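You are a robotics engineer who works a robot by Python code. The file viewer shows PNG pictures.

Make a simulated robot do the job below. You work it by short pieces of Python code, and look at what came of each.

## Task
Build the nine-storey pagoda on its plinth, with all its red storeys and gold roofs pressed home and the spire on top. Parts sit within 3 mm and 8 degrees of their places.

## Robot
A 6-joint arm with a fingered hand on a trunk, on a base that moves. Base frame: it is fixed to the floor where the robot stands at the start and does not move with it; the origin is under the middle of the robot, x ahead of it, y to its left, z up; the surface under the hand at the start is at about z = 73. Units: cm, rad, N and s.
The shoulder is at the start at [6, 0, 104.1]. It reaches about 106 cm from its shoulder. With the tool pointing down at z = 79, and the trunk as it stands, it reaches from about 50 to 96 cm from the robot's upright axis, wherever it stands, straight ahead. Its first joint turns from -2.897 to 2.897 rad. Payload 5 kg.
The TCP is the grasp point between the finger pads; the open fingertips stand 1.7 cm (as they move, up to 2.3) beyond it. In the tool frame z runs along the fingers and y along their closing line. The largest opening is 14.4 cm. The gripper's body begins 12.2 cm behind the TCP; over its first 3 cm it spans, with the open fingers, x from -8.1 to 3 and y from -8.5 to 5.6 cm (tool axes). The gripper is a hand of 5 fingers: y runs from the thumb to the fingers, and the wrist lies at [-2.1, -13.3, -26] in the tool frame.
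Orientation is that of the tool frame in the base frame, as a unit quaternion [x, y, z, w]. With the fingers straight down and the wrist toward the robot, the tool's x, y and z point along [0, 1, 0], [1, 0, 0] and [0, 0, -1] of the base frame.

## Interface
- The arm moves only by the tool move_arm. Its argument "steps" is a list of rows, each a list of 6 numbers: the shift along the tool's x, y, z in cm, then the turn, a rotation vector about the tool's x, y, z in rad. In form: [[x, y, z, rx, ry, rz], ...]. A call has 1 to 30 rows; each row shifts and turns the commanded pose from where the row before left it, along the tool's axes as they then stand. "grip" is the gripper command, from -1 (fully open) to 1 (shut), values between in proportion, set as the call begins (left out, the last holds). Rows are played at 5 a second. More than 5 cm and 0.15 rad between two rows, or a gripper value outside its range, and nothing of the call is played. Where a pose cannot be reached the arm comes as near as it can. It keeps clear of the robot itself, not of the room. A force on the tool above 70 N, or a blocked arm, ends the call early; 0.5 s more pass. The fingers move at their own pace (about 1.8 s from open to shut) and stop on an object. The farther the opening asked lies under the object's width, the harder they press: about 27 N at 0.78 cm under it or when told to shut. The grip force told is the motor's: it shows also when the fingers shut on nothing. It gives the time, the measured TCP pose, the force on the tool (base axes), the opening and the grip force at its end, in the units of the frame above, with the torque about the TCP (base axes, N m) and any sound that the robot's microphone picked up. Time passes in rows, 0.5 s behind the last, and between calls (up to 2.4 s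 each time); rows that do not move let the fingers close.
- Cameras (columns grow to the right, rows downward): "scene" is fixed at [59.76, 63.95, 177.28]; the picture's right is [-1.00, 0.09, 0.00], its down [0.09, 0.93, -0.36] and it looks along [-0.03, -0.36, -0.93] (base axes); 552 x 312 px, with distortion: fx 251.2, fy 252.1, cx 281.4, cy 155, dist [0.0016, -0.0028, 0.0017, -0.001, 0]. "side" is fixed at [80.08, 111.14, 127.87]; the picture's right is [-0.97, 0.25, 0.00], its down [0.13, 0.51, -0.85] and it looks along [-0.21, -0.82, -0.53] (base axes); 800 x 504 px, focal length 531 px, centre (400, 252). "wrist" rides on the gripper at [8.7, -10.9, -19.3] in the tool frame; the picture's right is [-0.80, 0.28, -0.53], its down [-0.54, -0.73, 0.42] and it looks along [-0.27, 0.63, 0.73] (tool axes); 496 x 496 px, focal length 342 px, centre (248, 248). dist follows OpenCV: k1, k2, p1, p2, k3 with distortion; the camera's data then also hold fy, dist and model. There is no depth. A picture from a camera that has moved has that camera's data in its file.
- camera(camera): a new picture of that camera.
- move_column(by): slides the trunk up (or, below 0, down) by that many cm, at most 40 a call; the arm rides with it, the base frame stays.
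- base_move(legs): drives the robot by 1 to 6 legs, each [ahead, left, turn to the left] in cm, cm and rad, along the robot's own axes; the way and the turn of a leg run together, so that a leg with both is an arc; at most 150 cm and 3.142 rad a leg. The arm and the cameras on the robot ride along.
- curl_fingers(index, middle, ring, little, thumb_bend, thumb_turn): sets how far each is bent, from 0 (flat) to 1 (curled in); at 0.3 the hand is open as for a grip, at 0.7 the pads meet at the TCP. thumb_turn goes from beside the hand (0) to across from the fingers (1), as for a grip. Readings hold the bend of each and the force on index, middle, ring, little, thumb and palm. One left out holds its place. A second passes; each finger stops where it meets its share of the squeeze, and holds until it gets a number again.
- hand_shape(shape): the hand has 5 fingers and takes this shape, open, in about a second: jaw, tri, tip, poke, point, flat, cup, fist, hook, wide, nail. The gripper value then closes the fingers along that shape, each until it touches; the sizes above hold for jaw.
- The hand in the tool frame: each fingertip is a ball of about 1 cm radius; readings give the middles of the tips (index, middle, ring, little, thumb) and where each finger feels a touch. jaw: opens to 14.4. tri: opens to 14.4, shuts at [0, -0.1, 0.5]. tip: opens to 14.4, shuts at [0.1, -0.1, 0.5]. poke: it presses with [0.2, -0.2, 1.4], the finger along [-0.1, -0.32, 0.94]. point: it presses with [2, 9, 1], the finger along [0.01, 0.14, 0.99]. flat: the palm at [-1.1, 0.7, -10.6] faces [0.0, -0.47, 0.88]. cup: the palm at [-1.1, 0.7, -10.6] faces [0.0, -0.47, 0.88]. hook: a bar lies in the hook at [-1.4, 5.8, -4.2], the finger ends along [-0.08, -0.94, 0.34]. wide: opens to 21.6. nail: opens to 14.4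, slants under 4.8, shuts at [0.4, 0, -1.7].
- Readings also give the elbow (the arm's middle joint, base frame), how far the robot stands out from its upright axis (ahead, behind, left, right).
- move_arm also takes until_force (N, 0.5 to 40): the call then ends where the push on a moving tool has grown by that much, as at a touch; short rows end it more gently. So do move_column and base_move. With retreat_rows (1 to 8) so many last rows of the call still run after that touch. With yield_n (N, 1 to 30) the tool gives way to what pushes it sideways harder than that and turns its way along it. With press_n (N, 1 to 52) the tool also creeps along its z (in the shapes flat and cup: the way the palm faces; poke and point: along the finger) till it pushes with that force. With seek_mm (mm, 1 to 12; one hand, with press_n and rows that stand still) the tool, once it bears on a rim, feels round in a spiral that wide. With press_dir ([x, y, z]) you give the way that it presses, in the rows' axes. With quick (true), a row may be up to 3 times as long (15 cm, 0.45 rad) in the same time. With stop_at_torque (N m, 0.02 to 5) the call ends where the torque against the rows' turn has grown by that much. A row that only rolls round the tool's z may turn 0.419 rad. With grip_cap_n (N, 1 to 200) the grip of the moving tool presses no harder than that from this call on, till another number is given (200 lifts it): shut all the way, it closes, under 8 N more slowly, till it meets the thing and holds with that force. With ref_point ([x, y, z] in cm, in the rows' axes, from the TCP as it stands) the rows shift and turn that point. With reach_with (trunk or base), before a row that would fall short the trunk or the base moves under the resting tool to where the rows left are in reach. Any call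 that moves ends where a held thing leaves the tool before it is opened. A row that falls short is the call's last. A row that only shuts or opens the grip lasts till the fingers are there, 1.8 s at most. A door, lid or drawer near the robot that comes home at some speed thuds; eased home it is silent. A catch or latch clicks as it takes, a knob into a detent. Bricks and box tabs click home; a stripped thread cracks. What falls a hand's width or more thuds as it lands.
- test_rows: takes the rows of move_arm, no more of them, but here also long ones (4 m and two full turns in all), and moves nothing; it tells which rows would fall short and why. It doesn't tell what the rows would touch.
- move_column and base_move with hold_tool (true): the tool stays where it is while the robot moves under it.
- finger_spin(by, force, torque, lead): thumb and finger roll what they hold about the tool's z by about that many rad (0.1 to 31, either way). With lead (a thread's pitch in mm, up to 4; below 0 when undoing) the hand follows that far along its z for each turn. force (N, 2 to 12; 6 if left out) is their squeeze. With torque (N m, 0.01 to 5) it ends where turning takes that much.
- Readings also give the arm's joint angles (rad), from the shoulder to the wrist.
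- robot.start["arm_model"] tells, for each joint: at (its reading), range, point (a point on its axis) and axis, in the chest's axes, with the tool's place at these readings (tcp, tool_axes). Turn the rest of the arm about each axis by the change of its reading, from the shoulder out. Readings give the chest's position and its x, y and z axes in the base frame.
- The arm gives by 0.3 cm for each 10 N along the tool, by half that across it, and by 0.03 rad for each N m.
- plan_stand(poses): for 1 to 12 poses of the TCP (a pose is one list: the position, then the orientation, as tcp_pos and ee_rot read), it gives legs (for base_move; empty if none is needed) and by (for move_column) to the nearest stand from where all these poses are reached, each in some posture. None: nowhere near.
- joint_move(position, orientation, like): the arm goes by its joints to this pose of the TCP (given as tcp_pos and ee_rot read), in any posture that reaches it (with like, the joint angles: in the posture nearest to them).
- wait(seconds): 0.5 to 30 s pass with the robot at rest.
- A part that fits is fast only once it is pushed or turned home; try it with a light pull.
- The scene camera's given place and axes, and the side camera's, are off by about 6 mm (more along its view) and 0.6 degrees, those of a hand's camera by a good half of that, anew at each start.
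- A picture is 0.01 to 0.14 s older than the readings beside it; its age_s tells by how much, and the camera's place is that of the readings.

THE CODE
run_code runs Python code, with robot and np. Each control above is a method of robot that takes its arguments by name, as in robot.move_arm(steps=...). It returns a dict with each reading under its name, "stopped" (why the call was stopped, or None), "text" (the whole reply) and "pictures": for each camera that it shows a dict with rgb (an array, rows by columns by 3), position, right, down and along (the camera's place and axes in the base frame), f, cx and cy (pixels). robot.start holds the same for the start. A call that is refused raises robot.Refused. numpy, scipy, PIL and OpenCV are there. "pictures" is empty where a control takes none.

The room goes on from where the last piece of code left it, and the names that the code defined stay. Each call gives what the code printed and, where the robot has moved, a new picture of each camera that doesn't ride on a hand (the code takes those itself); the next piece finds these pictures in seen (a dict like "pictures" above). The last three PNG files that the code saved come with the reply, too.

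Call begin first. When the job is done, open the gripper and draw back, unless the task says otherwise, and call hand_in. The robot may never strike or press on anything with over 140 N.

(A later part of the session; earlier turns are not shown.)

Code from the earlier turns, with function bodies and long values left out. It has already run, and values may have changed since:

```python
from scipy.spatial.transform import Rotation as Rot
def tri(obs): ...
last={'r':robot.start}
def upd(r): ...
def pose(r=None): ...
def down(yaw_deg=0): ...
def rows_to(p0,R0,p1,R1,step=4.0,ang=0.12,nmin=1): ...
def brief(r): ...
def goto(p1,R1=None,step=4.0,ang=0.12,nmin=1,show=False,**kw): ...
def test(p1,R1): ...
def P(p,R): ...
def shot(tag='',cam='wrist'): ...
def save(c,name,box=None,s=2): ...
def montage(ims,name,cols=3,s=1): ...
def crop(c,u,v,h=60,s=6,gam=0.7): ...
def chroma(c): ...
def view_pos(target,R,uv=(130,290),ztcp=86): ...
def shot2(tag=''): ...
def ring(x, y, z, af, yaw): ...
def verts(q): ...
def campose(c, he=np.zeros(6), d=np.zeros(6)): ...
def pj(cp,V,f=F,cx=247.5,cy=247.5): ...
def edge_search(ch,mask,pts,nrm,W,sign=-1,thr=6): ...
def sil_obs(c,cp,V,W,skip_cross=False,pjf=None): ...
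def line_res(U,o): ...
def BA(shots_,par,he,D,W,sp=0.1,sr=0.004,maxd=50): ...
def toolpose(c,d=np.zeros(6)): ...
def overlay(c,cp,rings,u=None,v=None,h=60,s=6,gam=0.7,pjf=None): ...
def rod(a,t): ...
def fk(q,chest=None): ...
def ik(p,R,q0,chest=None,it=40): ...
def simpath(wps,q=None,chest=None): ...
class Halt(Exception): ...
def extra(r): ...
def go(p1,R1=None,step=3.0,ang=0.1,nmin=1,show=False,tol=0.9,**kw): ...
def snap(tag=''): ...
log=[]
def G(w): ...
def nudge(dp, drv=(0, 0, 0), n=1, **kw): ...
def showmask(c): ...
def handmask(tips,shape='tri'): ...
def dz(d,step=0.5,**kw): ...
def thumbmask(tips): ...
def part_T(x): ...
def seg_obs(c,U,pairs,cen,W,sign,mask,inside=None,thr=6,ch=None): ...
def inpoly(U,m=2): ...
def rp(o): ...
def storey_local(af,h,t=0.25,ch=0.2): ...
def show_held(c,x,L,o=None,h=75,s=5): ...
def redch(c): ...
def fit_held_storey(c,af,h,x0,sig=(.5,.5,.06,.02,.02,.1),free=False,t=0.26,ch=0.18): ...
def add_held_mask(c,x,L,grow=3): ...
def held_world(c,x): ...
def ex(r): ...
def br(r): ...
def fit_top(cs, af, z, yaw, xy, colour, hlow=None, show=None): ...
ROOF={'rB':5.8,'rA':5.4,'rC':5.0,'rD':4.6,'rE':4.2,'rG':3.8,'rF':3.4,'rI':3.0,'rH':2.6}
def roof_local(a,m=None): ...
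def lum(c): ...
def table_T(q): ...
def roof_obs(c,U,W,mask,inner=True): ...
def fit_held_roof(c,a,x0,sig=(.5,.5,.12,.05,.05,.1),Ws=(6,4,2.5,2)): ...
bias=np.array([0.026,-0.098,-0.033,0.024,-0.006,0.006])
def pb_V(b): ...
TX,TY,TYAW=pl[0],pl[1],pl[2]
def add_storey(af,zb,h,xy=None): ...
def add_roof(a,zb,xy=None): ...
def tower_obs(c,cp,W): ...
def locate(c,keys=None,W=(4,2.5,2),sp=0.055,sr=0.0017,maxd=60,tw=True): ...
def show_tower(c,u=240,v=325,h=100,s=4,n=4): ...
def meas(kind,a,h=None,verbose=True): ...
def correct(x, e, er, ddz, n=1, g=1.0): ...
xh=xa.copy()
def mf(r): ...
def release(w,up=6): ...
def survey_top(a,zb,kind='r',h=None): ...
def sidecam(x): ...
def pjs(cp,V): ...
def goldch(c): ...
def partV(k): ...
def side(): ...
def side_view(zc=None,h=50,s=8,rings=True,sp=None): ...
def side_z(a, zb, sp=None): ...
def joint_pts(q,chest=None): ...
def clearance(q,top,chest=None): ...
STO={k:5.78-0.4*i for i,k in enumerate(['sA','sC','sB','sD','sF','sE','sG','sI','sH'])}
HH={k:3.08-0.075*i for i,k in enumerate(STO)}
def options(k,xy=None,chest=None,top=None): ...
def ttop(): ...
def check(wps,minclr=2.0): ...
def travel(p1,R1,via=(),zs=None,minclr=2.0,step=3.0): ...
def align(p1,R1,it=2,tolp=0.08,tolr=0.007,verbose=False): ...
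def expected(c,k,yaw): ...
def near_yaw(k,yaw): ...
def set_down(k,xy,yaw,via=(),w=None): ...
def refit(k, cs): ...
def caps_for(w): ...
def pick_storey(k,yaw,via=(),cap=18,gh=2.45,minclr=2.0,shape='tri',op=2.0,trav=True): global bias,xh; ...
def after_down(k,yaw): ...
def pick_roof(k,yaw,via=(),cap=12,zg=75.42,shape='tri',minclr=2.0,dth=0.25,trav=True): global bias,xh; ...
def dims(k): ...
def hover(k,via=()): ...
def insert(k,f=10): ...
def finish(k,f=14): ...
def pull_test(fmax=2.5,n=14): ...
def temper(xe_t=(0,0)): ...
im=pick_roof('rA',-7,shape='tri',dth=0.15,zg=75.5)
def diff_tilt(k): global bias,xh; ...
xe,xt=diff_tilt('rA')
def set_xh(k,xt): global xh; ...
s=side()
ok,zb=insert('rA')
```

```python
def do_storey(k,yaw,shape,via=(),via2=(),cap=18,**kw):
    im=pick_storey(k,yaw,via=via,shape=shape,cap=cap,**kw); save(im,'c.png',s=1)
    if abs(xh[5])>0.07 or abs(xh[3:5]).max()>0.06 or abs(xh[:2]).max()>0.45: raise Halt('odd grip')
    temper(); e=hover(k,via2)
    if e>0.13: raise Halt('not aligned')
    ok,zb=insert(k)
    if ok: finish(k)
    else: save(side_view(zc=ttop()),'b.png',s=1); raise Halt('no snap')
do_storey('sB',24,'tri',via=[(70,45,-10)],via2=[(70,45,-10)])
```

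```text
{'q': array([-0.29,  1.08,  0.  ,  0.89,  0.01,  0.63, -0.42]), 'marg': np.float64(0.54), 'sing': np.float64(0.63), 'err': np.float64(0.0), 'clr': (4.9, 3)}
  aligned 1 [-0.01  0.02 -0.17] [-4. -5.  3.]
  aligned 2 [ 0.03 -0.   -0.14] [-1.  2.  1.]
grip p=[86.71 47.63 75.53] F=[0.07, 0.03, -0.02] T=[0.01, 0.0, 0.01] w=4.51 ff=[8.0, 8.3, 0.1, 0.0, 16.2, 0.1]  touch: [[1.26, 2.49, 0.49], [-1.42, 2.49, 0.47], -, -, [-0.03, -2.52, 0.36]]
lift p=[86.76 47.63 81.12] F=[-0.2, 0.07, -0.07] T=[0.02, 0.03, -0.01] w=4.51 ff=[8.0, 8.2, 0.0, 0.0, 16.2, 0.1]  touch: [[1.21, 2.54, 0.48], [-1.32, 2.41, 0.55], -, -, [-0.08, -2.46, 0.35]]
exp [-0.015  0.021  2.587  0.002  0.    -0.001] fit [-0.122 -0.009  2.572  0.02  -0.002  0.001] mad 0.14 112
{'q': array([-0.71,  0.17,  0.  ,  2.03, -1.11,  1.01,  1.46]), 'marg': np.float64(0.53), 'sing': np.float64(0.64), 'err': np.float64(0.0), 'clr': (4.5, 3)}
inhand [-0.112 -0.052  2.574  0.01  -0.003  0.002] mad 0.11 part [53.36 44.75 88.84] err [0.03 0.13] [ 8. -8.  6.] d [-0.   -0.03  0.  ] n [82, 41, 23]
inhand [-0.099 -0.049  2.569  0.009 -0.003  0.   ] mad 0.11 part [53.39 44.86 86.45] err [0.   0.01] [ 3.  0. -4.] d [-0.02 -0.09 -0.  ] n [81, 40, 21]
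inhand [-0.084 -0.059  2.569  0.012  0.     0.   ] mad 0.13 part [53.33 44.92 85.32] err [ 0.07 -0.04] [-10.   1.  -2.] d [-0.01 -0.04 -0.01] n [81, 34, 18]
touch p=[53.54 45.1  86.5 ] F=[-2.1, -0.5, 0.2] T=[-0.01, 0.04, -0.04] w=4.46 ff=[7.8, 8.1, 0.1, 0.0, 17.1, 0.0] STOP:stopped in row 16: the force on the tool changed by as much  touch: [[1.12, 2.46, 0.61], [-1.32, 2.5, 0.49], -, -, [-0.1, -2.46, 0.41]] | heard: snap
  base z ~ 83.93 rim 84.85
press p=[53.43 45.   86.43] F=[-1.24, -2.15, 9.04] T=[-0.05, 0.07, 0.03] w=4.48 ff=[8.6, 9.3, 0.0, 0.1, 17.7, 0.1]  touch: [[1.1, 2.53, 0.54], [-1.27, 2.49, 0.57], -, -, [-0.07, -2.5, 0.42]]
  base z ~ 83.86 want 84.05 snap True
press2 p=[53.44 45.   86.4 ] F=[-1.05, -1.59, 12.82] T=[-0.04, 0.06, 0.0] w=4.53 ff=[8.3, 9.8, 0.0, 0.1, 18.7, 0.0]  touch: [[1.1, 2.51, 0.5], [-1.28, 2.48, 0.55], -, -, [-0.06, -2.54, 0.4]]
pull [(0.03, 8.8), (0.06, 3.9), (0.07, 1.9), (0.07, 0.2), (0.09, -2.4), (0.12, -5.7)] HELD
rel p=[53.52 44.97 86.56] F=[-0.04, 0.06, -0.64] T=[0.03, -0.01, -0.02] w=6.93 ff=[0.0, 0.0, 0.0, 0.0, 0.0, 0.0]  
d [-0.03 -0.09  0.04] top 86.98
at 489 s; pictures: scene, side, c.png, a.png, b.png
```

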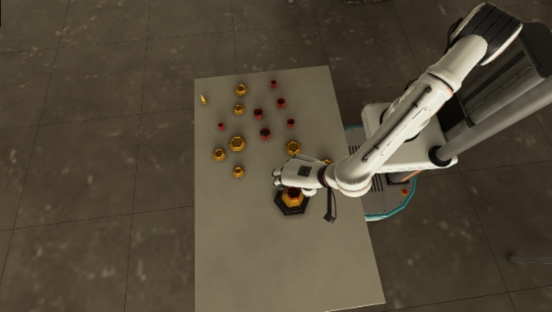

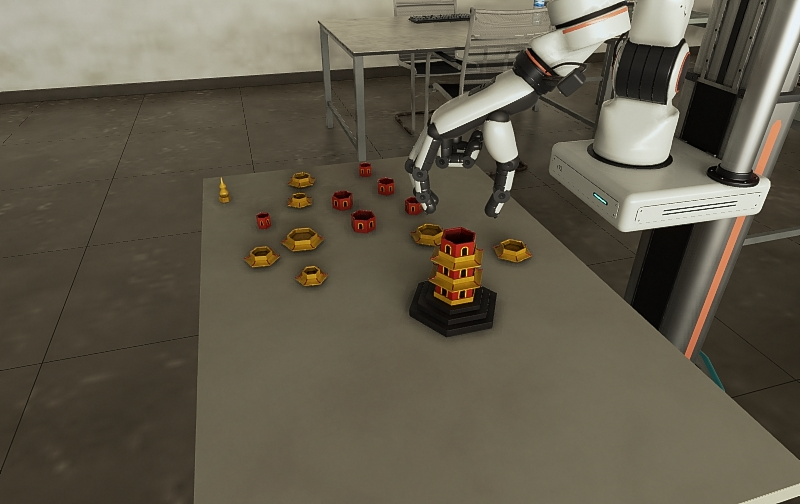

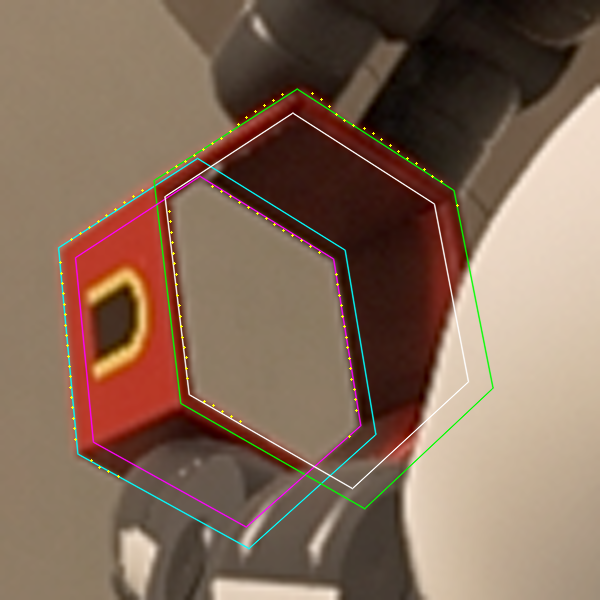

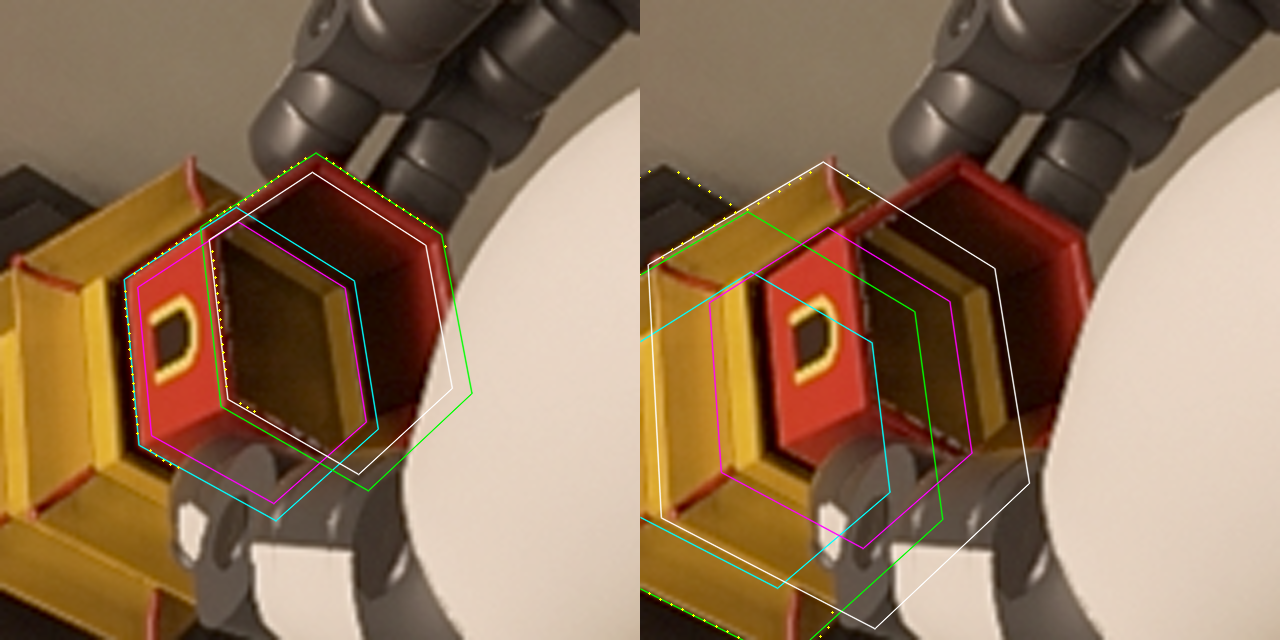

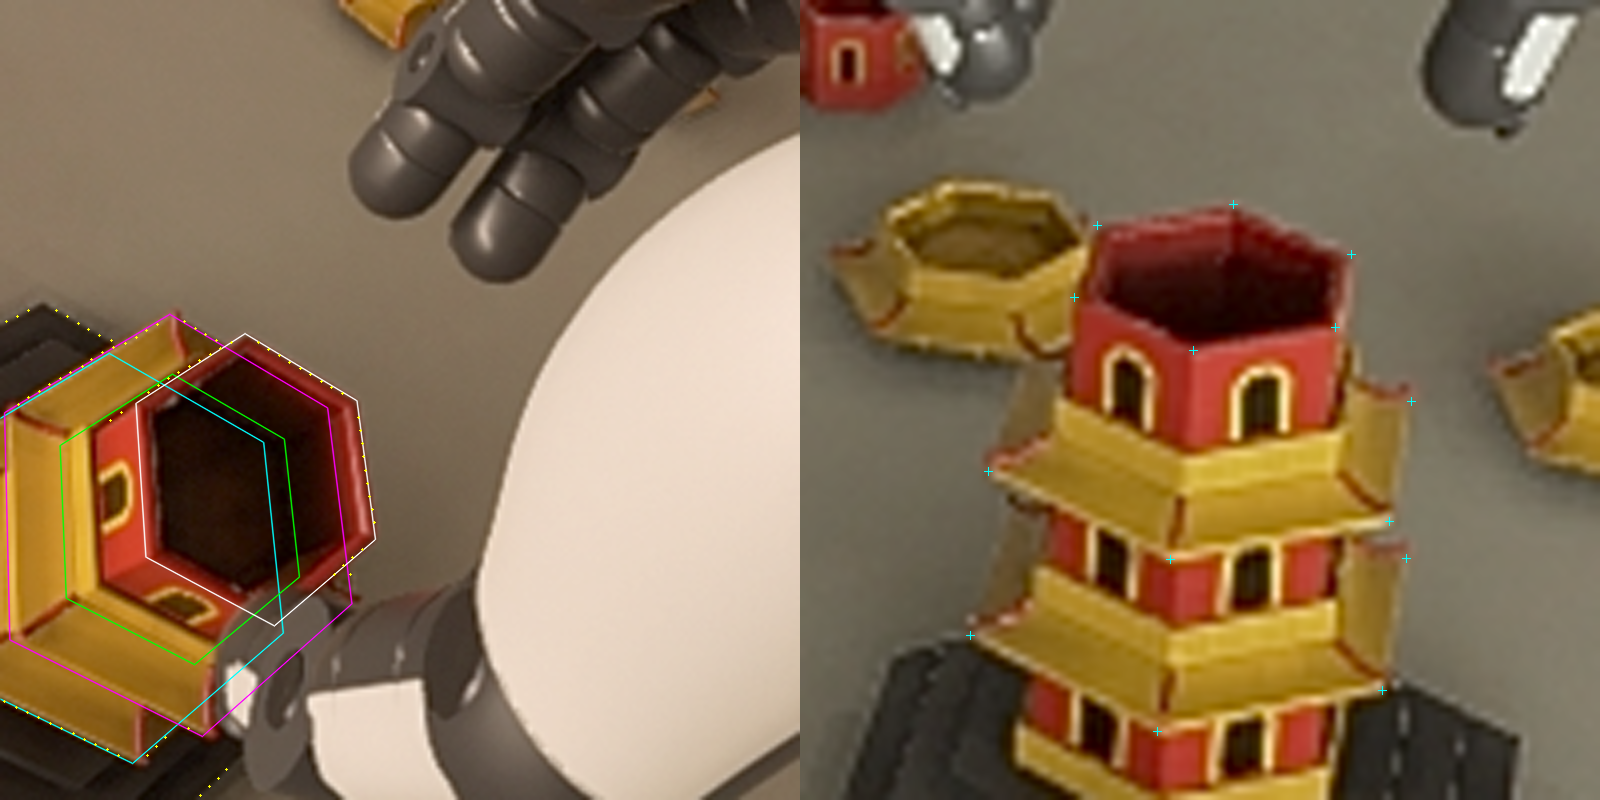

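```python
def do_roof(k,yaw,shape,via=(),via2=(),dth=0.15,zg=75.5,pick=True,**kw):
    if pick: im=pick_roof(k,yaw,via=via,shape=shape,dth=dth,zg=zg,**kw); save(im,'c.png',s=1)
    xe,xt=diff_tilt(k)
    if abs(xt[5])>0.07 or abs(xt[3:5]-xe[3:5]).max()>0.05 or abs(xt[:2]).max()>0.6 or abs(xt[2]-xe[2])>0.15 or last['r']['finger_force']<6: raise Halt('odd grip')
    xt[3:5]=(xt[3:5]+xe[3:5])/2; set_xh(k,xt); dz(2,0.5)
    r=upd(robot.wait(seconds=1.5)); c=snap('held'); x=fit_held_roof(c,ROOF[k],xh,sig=(.2,.2,.03,.004,.004,.03),Ws=(4,2.5,2))[0]; print('creep',(x-xh).round(3),br(r)[60:])
    if np.linalg.norm(x[:3]-xh[:3])>0.15: raise Halt('creep')
    e=hover(k,via2)
    if e>0.13: raise Halt('not aligned')
    ok,zb=insert(k)
    if ok: finish(k)
    else: save(side_view(zc=ttop()),'b.png',s=1); raise Halt('no snap')
do_roof('rC',-34,'tri')
```

```text
{'q': array([-0.07,  0.66,  0.  ,  1.66, -1.16,  0.54,  1.38]), 'marg': np.float64(0.53), 'sing': np.float64(0.54), 'err': np.float64(0.0), 'clr': (4.9, 3)}
  aligned 1 [-0.04 -0.01  0.  ] [-3.  2. -2.]
  aligned 2 [ 0.05  0.06 -0.04] [ 6. -2. -2.]
bias [ 0.027 -0.054  0.004  0.002 -0.001  0.011]
grip p=[75.76 17.38 75.62] F=[-0.28, 0.26, 0.39] T=[-0.01, 0.02, 0.0] w=4.65 ff=[6.0, 6.1, 0.0, 0.0, 11.9, 0.0]  touch: [[1.13, 2.51, 0.5], [-1.24, 2.59, 0.82], -, -, [-0.04, -2.76, 0.59]]
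lift p=[75.73 17.34 76.27] F=[0.09, 0.18, -0.52] T=[-0.04, -0.03, 0.02] w=4.62 ff=[6.1, 5.6, 0.0, 0.1, 11.6, 0.1]  touch: [[1.18, 2.47, 0.48], [-1.23, 2.53, 0.79], -, -, [-0.01, -2.72, 0.53]]
exp [ 0.093 -0.049  2.52   0.024  0.006  0.002] fit [ 0.072 -0.133  2.521  0.034  0.008  0.   ] mad 0.24 147
free [ 0.089 -0.185  2.472  0.053  0.004  0.004]
before-exp [ 0.011 -0.043 -0.002  0.037 -0.035  0.012] after-before [ 0.004 -0.124 -0.01  -0.013  0.034 -0.   ] true est [ 0.097 -0.173  2.51   0.01   0.041  0.002]
xh [ 0.089 -0.118  2.515  0.018  0.023 -0.   ]
creep [-0.013  0.017  0.019  0.002 -0.002  0.001]  -0.02] w=4.62 ff=[6.0, 5.7, 0.1, 0.0, 11.5, 0.0]  touch: [[1.22, 2.41, 0.53], [-1.27, 2.59, 0.7], -, -, [0.0, -2.67, 0.52]]
{'q': array([-0.72,  0.15,  0.  ,  2.  , -1.11,  1.07,  1.39]), 'marg': np.float64(0.57), 'sing': np.float64(0.54), 'err': np.float64(0.0), 'clr': (4.5, 3)}
inhand [ 0.096 -0.168  2.518  0.018  0.022  0.001] mad 0.34 part [53.41 44.83 90.83] err [-0.01  0.05] [ 1.  2. -2.] d [ 0.02  0.01 -0.02] n [85, 37, 22, 6]
inhand [ 0.1   -0.179  2.515  0.018  0.022 -0.001] mad 0.41 part [53.36 44.81 88.54] err [0.03 0.07] [2. 1. 4.] d [ 0.04 -0.02  0.01] n [81, 41, 14]
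inhand [ 0.103 -0.162  2.519  0.018  0.022 -0.002] mad 0.33 part [53.34 44.85 87.54] err [0.05 0.02] [1. 1. 5.] d [ 0.   -0.07  0.01] n [84, 33, 11]
touch p=[53.52 44.94 89.38] F=[-0.6, -0.9, 0.3] T=[-0.03, 0.02, 0.05] w=4.63 ff=[6.5, 6.9, 0.0, 0.1, 12.5, 0.0] STOP:stopped in row 9: the force on the tool changed by as much a touch: [[1.3, 2.53, 0.53], [-1.37, 2.6, 0.78], -, -, [-0.03, -2.65, 0.47]]
  base z ~ 86.86 rim 86.98
press p=[53.57 44.7  88.98] F=[-0.4, -2.05, 7.71] T=[-0.1, -0.06, -0.03] w=4.7 ff=[6.7, 11.3, 0.0, 0.0, 15.1, 0.1]  touch: [[1.34, 2.55, 0.63], [-1.24, 2.77, 1.26], -, -, [-0.12, -2.82, 0.67]] | heard: snap
  base z ~ 86.46 want 86.55 snap True
press2 p=[53.59 44.71 88.97] F=[-1.25, -2.12, 13.18] T=[-0.13, -0.03, -0.02] w=4.72 ff=[7.0, 12.7, 0.0, 0.1, 16.7, 0.1]  touch: [[1.49, 2.56, 0.74], [-1.19, 2.76, 1.26], -, -, [-0.17, -3.02, 0.78]]
pull [(0.01, 8.3), (0.03, 4.0), (0.05, -0.3), (0.07, -2.7)] HELD
rel p=[53.46 44.89 88.97] F=[0.48, -0.23, -0.12] T=[0.02, 0.03, -0.01] w=6.7 ff=[0.0, 0.0, 0.1, 0.1, 0.0, 0.1]  
side: dx 0.04 zb 86.56 n 34
d [ 0.07 -0.01  0.02] top 88.61
at 531 s; pictures: scene, side, c.png, a.png, b.png
```

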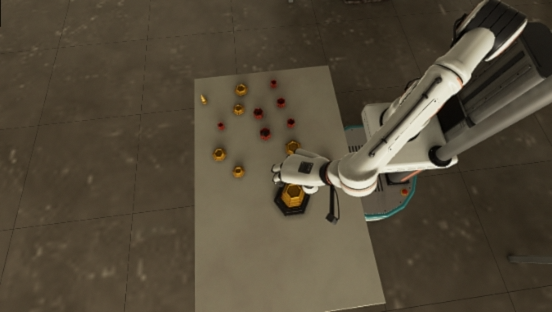

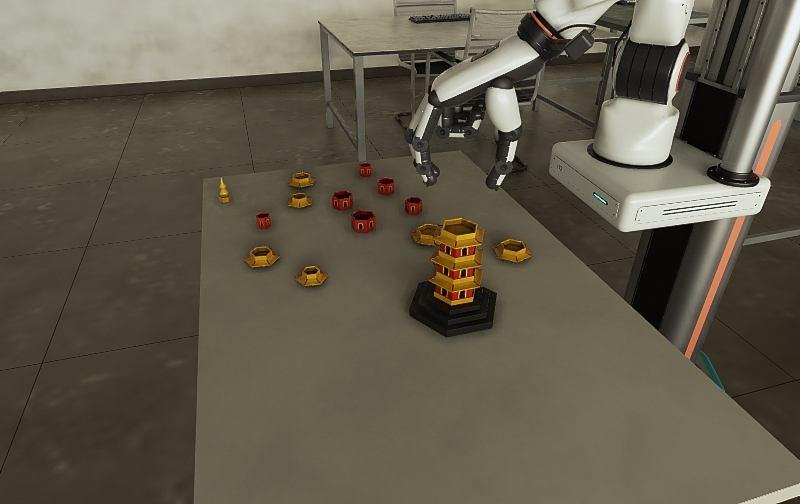

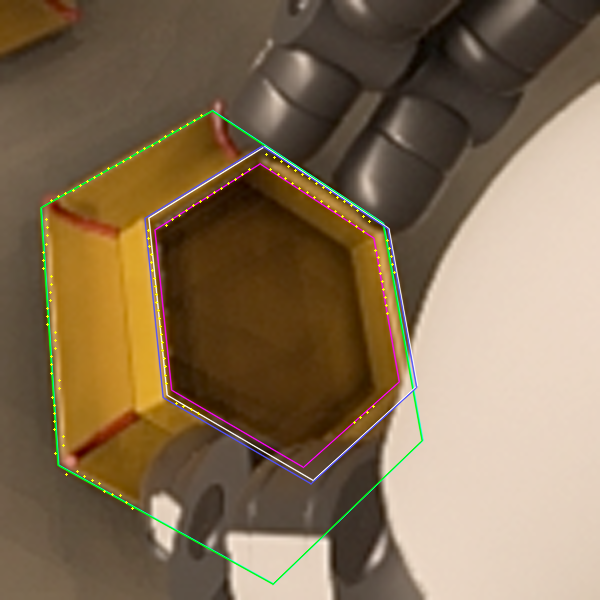

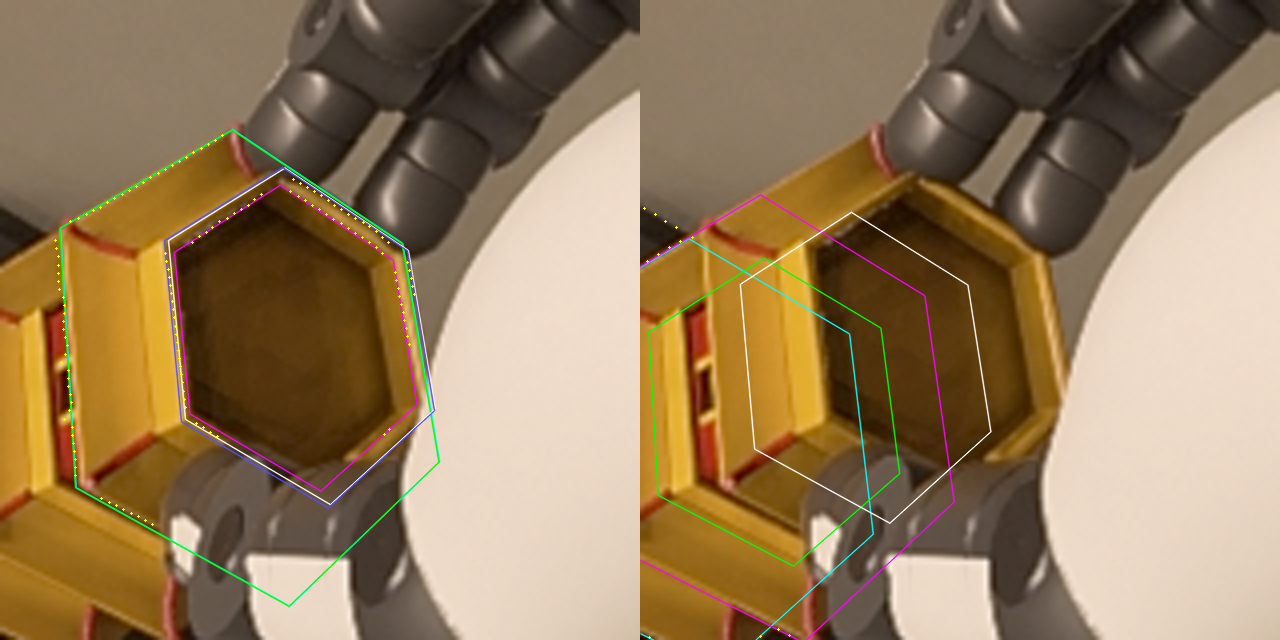

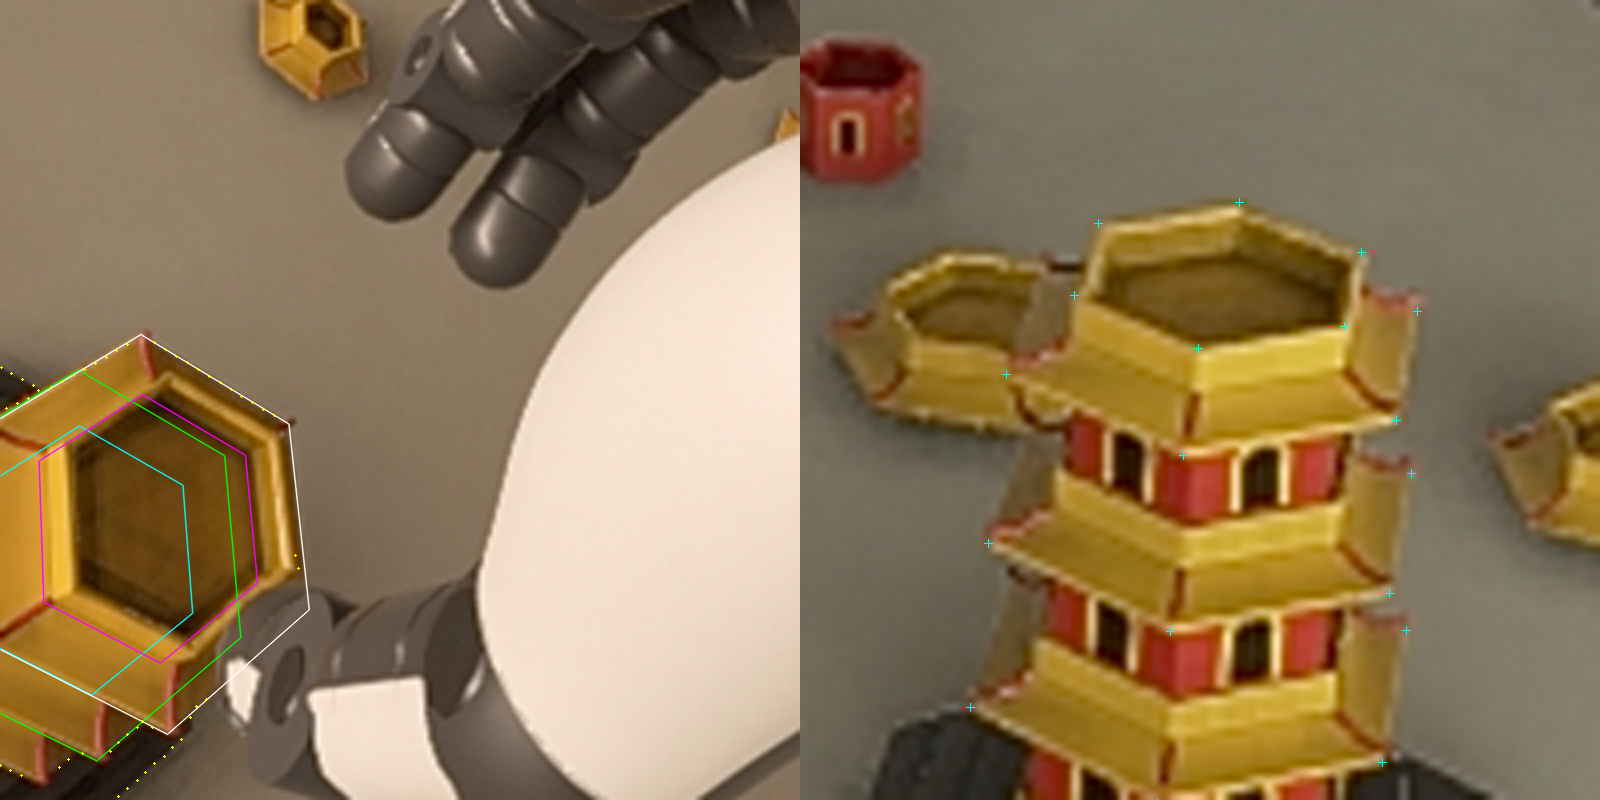

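```python
do_storey('sD',-55,'tri')
import os
os.remove('c.png')
```

```text
{'q': array([-0.08,  0.44,  0.  ,  2.02, -1.29,  0.72,  1.76]), 'marg': np.float64(0.54), 'sing': np.float64(0.72), 'err': np.float64(0.0), 'clr': (4.9, 3)}
  aligned 1 [-0.04  0.01 -0.08] [0. 3. 3.]
  aligned 1 [-0.07 -0.02 -0.02] [2. 3. 4.]
grip p=[63.02 14.07 75.42] F=[0.3, -0.11, -0.22] T=[0.03, 0.03, 0.01] w=4.08 ff=[8.5, 9.1, 0.0, 0.0, 17.5, 0.1]  touch: [[1.13, 2.34, 0.47], [-1.23, 2.27, 0.49], -, -, [0.05, -2.32, 0.39]]
lift p=[62.85 14.07 81.02] F=[0.07, 0.26, -0.46] T=[-0.01, 0.02, 0.02] w=4.08 ff=[8.4, 9.0, 0.0, 0.0, 17.4, 0.1]  touch: [[1.09, 2.25, 0.52], [-1.23, 2.35, 0.46], -, -, [-0.03, -2.36, 0.43]]
exp [-0.071 -0.03   2.466  0.004 -0.001 -0.004] fit [-0.057 -0.038  2.499  0.016 -0.005  0.009] mad 0.09 105
{'q': array([-0.71,  0.12,  0.  ,  2.  , -1.08,  1.07,  1.35]), 'marg': np.float64(0.53), 'sing': np.float64(0.75), 'err': np.float64(0.0), 'clr': (4.5, 3)}
inhand [-0.313 -0.017  2.503  0.011  0.003  0.03 ] mad 0.76 part [53.32 44.71 92.69] err [0.08 0.16] [-13.   3.  13.] d [ 0.02 -0.07  0.  ] n [72, 35, 8, 21]
inhand [-0.338  0.064  2.501  0.01   0.003  0.027] mad 0.79 part [53.41 44.82 90.27] err [-0.01  0.06] [-3. -6.  2.] d [-0.03 -0.1  -0.02] n [81, 38, 11, 20]
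inhand [-0.357  0.055  2.497  0.01   0.001  0.025] mad 0.99 part [53.51 44.77 89.01] err [-0.11  0.11] [ 1.  1. -0.] d [-0.04 -0.09 -0.01] n [77, 41, 11, 18]
inhand [-0.331  0.072  2.497  0.01   0.001  0.025] mad 0.65 part [53.48 44.95 88.97] err [-0.08 -0.07] [1. 2. 0.] d [ 0.03 -0.01 -0.02] n [77, 40, 11, 16]
inhand [-0.313  0.078  2.497  0.01   0.001  0.023] mad 0.7 part [53.42 44.92 88.89] err [-0.02 -0.05] [ 2.  2. -1.] d [ 0.11 -0.1   0.04] n [78, 40, 11, 17]
touch p=[53.42 45.09 91.06] F=[0.1, -0.7, 1.5] T=[-0.03, 0.02, -0.01] w=3.82 ff=[4.7, 11.1, 0.0, 0.1, 16.0, 0.0] STOP:stopped in row 6: the force on the tool changed by as much a touch: [[0.58, 2.16, 0.52], [-1.22, 2.29, 0.54], -, -, [-0.26, -2.21, 0.39]]
  base z ~ 88.56 rim 88.61
press p=[53.36 45.23 91.09] F=[-0.04, 0.62, 8.6] T=[-0.04, 0.05, 0.08] w=3.96 ff=[7.3, 11.1, 0.0, 0.1, 18.0, 0.0]  touch: [[0.59, 2.24, 0.51], [-1.23, 2.3, 0.54], -, -, [-0.11, -2.19, 0.32]]
  base z ~ 88.59 want 87.81 snap False
Traceback (most recent call last):
  File "code56", line 2, in <module>
    do_storey('sD',-55,'tri')
    ~~~~~~~~~^^^^^^^^^^^^^^^^
  File "code54", line 9, in do_storey
    else: save(side_view(zc=ttop()),'b.png',s=1); raise Halt('no snap')
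                                                  ^^^^^^^^^^^^^^^^^^^^^
Halt: no snap
at 561 s; pictures: scene, side, c.png, a.png, b.png
```

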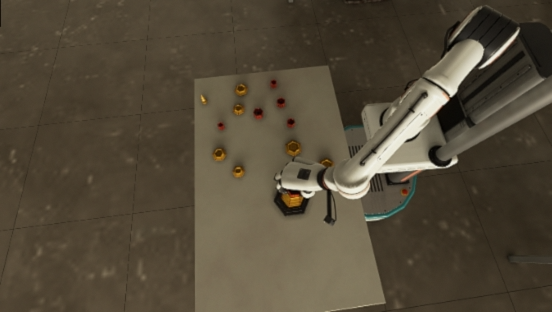

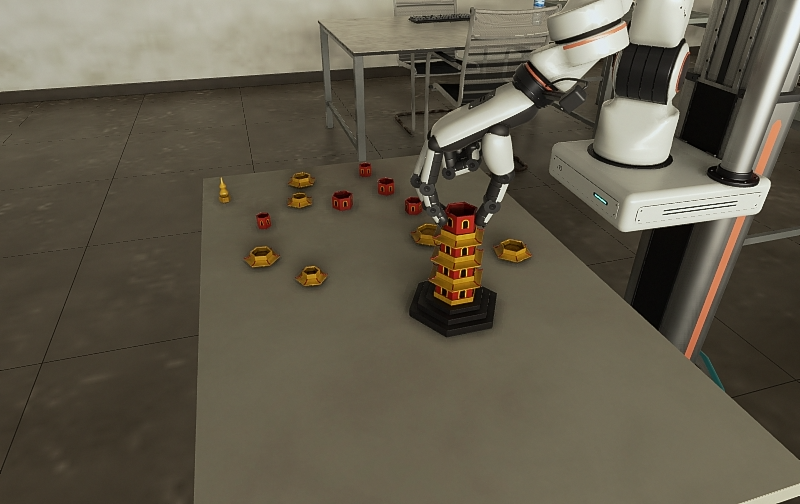

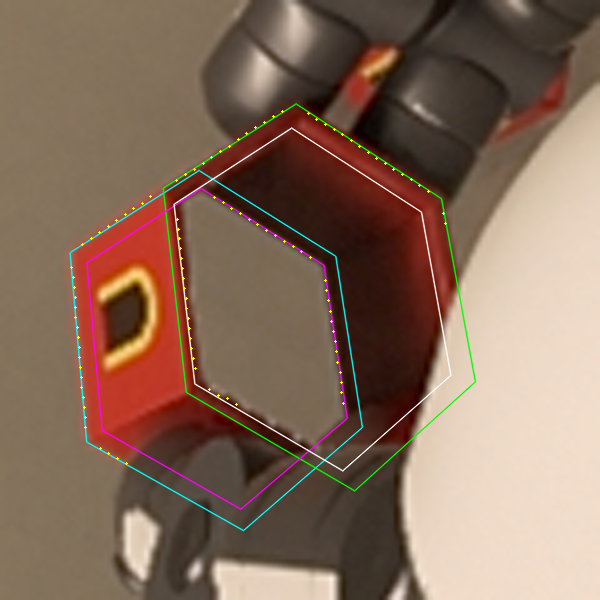

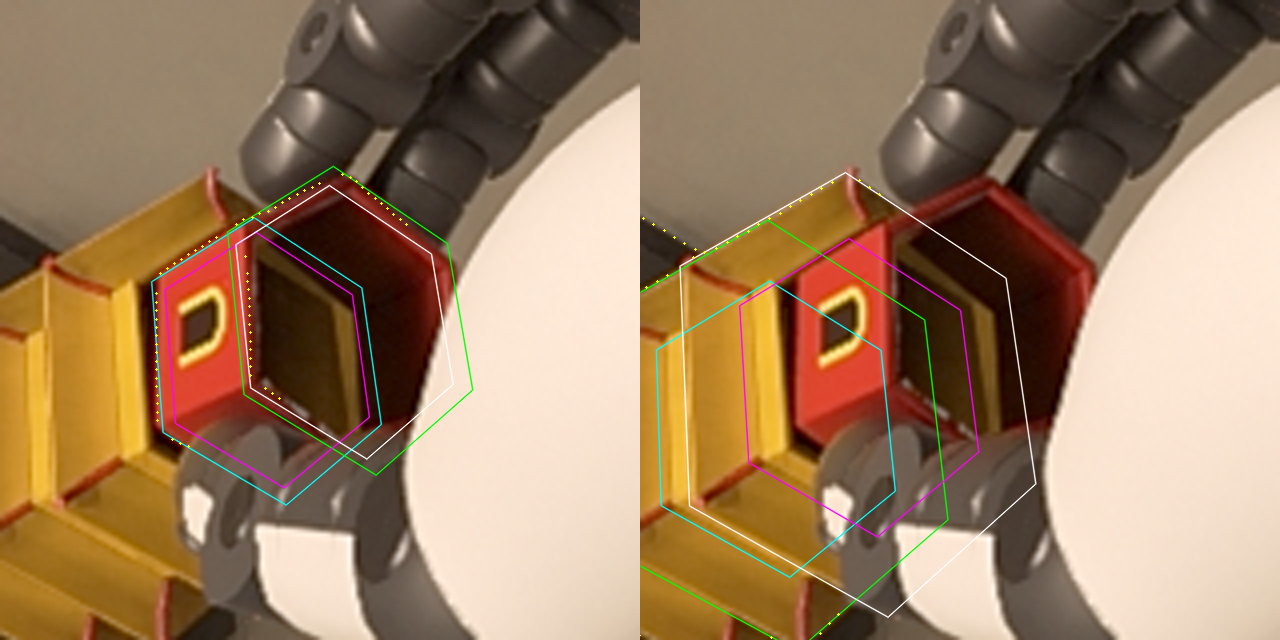

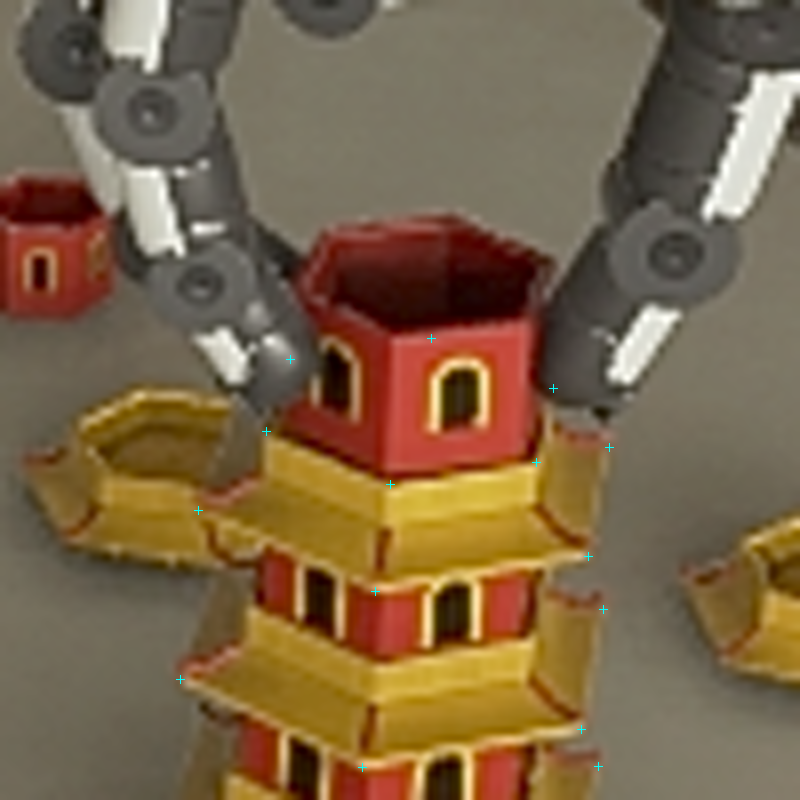

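```python
dz(0.6,0.2); r=dz(2.0,0.5); r=upd(robot.wait(seconds=1)); print(br(r))
c=snap('held'); best=None
for yw in (0.08,0.15,0.22):
    x,sd,mad,o=fit_held_storey(c,STO['sD'],HH['sD'],[-0.4,0,2.5,0,0,yw],sig=(.4,.4,.08,.03,.03,.1)); print(x.round(3),sd[:6].round(3),mad.round(2),len(o))
    if best is None or mad<best[0]: best=(mad,x,o)
save(show_held(c,best[1],storey_local(STO['sD'],HH['sD']),best[2],h=70,s=6),'a.png',s=1)
```

```text
p=[53.36 45.07 92.97] F=[-0.15, -0.09, 0.19] T=[-0.02, -0.05, -0.01] w=3.85 ff=[4.7, 7.4, 0.0, 0.0, 11.1, 0.0]  touch: [[0.59, 2.29, 0.52], [-1.22, 2.23, 0.45], -, -, [-0.13, -2.15, 0.44]]
[-0.343  0.016  2.52   0.037  0.011  0.127  0.26   0.18 ] [0.026 0.04  0.061 0.007 0.006 0.012] 0.13 97
[-0.343  0.015  2.52   0.037  0.011  0.128  0.26   0.18 ] [0.026 0.04  0.061 0.007 0.006 0.012] 0.12 97
[-0.343  0.014  2.519  0.038  0.011  0.13   0.26   0.18 ] [0.026 0.04  0.061 0.007 0.006 0.012] 0.12 97
at 564 s; pictures: scene, side, a.png
```

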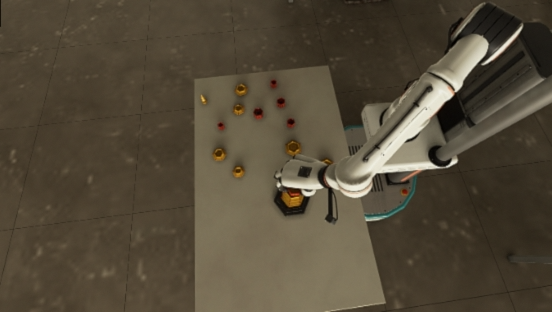

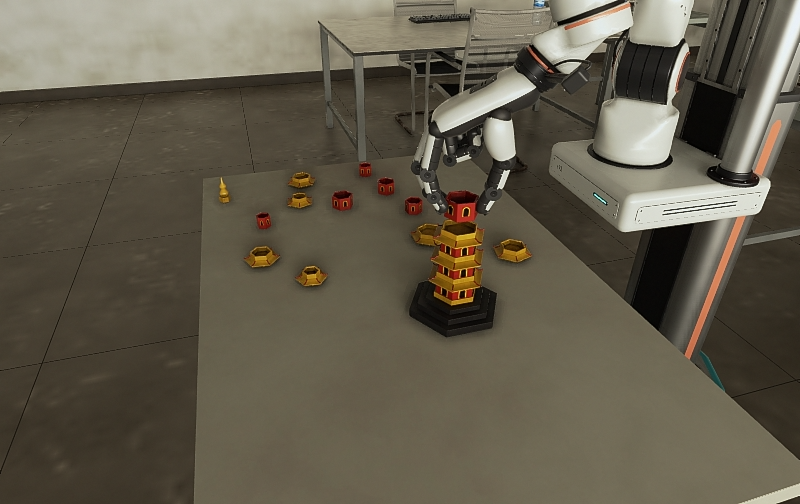

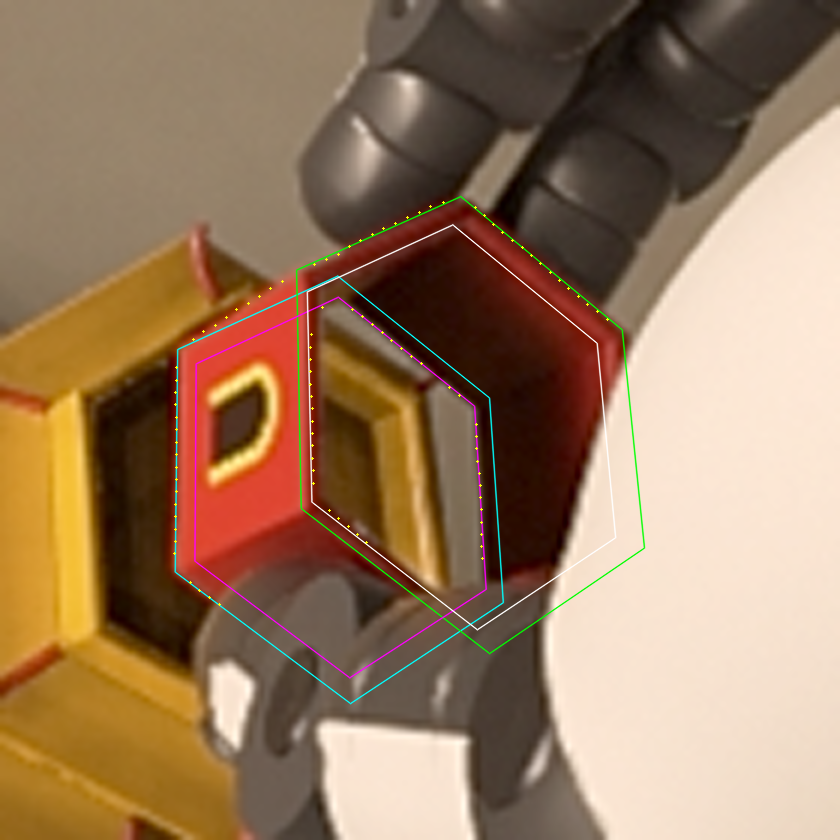

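```python
def meas(kind,a,h=None,verbose=True):
    global xh
    c=snap('ins')
    if kind=='s':
        x,sd,mad,o=fit_held_storey(c,a,h,xh,sig=(.2,.2,.03,.006,.006 if last['r']['shape']=='tri' else 0.015,.04)); L=storey_local(a,h)
    else: x,sd,mad,o=fit_held_roof(c,a,xh,sig=(.1,.1,.02,.002,.002 if last['r']['shape']=='tri' else 0.005,.012),Ws=(3,2.5,2)); L=roof_local(a)
    c['xraw']=x.copy(); c['o']=o; c['L']=L
    if mad>(0.38 if kind=='s' else 0.5) or np.linalg.norm(x[:2]-xh[:2])>0.2 or abs(x[5]-xh[5])>0.04:
        save(show_held(c,x,L,o,h=70,s=6),'a.png',s=1); raise Halt(f'part moved in hand {x.round(3)} {xh.round(3)} mad {mad:.2f}')
    x=x[:6]-bias
    add_held_mask(c,x,L); locate(c)
    pw,Rw=held_world(c,x); er=(Rot.from_euler('z',TYAW-60,degrees=True)*Rw.inv()).as_rotvec(); e=np.array([TX,TY])-pw[:2]
    if verbose: print('inhand',x.round(3),'mad',mad.round(2),'part',pw.round(2),'err',e.round(2),(er*1e3).round(0),'d',(c['d']-c['d0'])[:3].round(2),'n',[len(o) for _,o,_ in c['tob']])
    return c,x,pw,e,er
xh=best[1][:6].copy(); xh[3:5]=[0.022,0.007]
e=hover('sD')
if e<0.13:
    ok,zb=insert('sD')
    if ok: finish('sD')
    else: save(side_view(zc=ttop()),'b.png',s=1)
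```

```text
{'q': array([-0.7 ,  0.09,  0.  ,  2.03, -1.07,  0.98,  1.29]), 'marg': np.float64(0.54), 'sing': np.float64(0.98), 'err': np.float64(0.0), 'clr': (4.4, 3)}
inhand [-0.395  0.006  2.523  0.03   0.012  0.12 ] mad 0.18 part [53.4  44.74 92.54] err [-0.    0.13] [-7. -5. -6.] d [ 0.04 -0.02 -0.01] n [51, 36, 10, 21]
inhand [-0.379  0.009  2.521  0.03   0.013  0.117] mad 0.21 part [53.36 44.88 90.19] err [ 0.03 -0.  ] [ -7.  -6. -10.] d [-0.06 -0.05 -0.02] n [54, 38, 11, 16]
inhand [-0.365  0.015  2.518  0.028  0.013  0.112] mad 0.3 part [53.46 44.76 89.06] err [-0.06  0.12] [ 4.  2. -5.] d [-0.01 -0.03  0.01] n [98, 42, 12, 14]
inhand [-0.368  0.018  2.518  0.028  0.013  0.111] mad 0.27 part [53.41 44.9  88.95] err [-0.01 -0.03] [0. 2. 1.] d [-0.02 -0.17  0.04] n [65, 41, 11, 14]
touch p=[53.55 45.38 91.02] F=[-1.2, 0.7, 0.9] T=[0.01, 0.03, -0.01] w=3.9 ff=[5.2, 9.9, 0.0, 0.0, 14.9, 0.0] STOP:stopped in row 8: the force on the tool changed by as much a touch: [[0.66, 2.22, 0.51], [-1.26, 2.27, 0.43], -, -, [-0.03, -2.17, 0.41]]
  base z ~ 88.5 rim 88.61
press p=[53.61 45.39 90.78] F=[-1.52, -1.08, 8.84] T=[0.04, -0.03, 0.02] w=3.97 ff=[7.8, 10.4, 0.0, 0.0, 16.8, 0.0]  touch: [[0.62, 2.23, 0.47], [-1.21, 2.39, 0.59], -, -, [-0.1, -2.28, 0.29]]
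  base z ~ 88.26 want 87.81 snap False
at 574 s; pictures: scene, side, a.png, b.png
```

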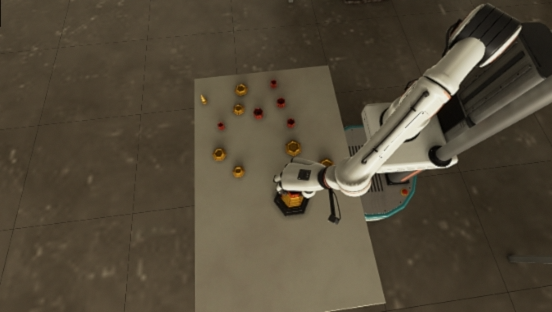

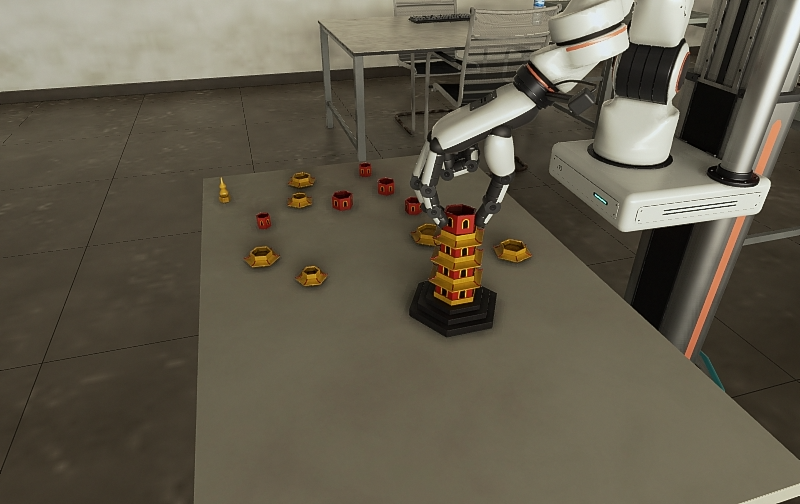

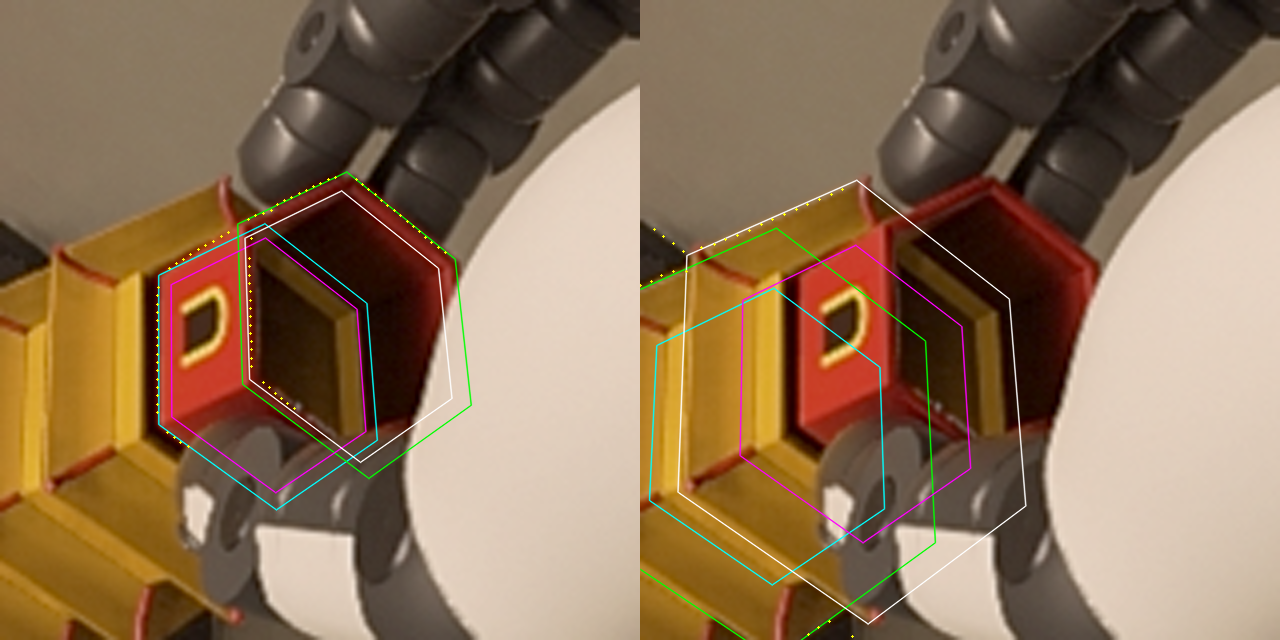

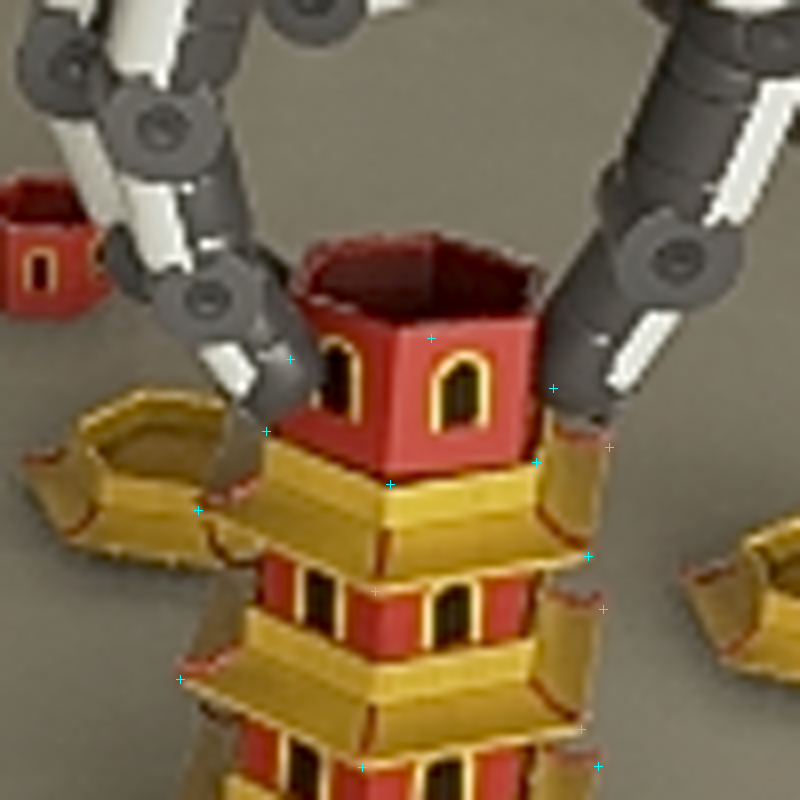

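```python
r=upd(robot.move_arm(steps=[[0,0,-0.25,0,0,0],[0]*6,[0]*6,[0]*6])); print(br(r))
c=snap('held'); x,sd,mad,o=fit_held_storey(c,STO['sD'],HH['sD'],xh,sig=(.3,.3,.08,.1,.1,.05)); print(x.round(3),sd[:6].round(3),mad.round(2),len(o))
add_held_mask(c,x,storey_local(STO['sD'],HH['sD'])); locate(c); pw,Rw=held_world(c,x); print(pw.round(2),Rw.as_matrix()[:,2].round(3),brief(r))
montage([show_held(c,x,storey_local(STO['sD'],HH['sD']),o,h=70,s=5),crop(c,240,325,70,5)],'a.png',2)
```

```text
p=[53.63 45.41 90.83] F=[-1.08, -0.19, 5.57] T=[0.04, 0.06, 0.02] w=3.96 ff=[7.3, 10.2, 0.1, 0.1, 16.3, 0.0]  touch: [[0.53, 2.19, 0.5], [-1.25, 2.27, 0.51], -, -, [-0.13, -2.18, 0.38]]
[-0.203  0.007  2.489  0.051  0.099  0.126  0.26   0.18 ] [0.036 0.054 0.067 0.011 0.013 0.016] 0.27 76
[53.59 45.05 88.39] [-0.019 -0.089  0.996] p=[53.63 45.41 90.83] yaw=-21.0 z=[ 0.022 -0.021 -1.   ] F=[-1.7, -0.3, 5.7] T=[0.04, 0.06, 0.02] w=3.96 ff=17.7 stop=None
at 575 s; pictures: scene, side, a.png
```

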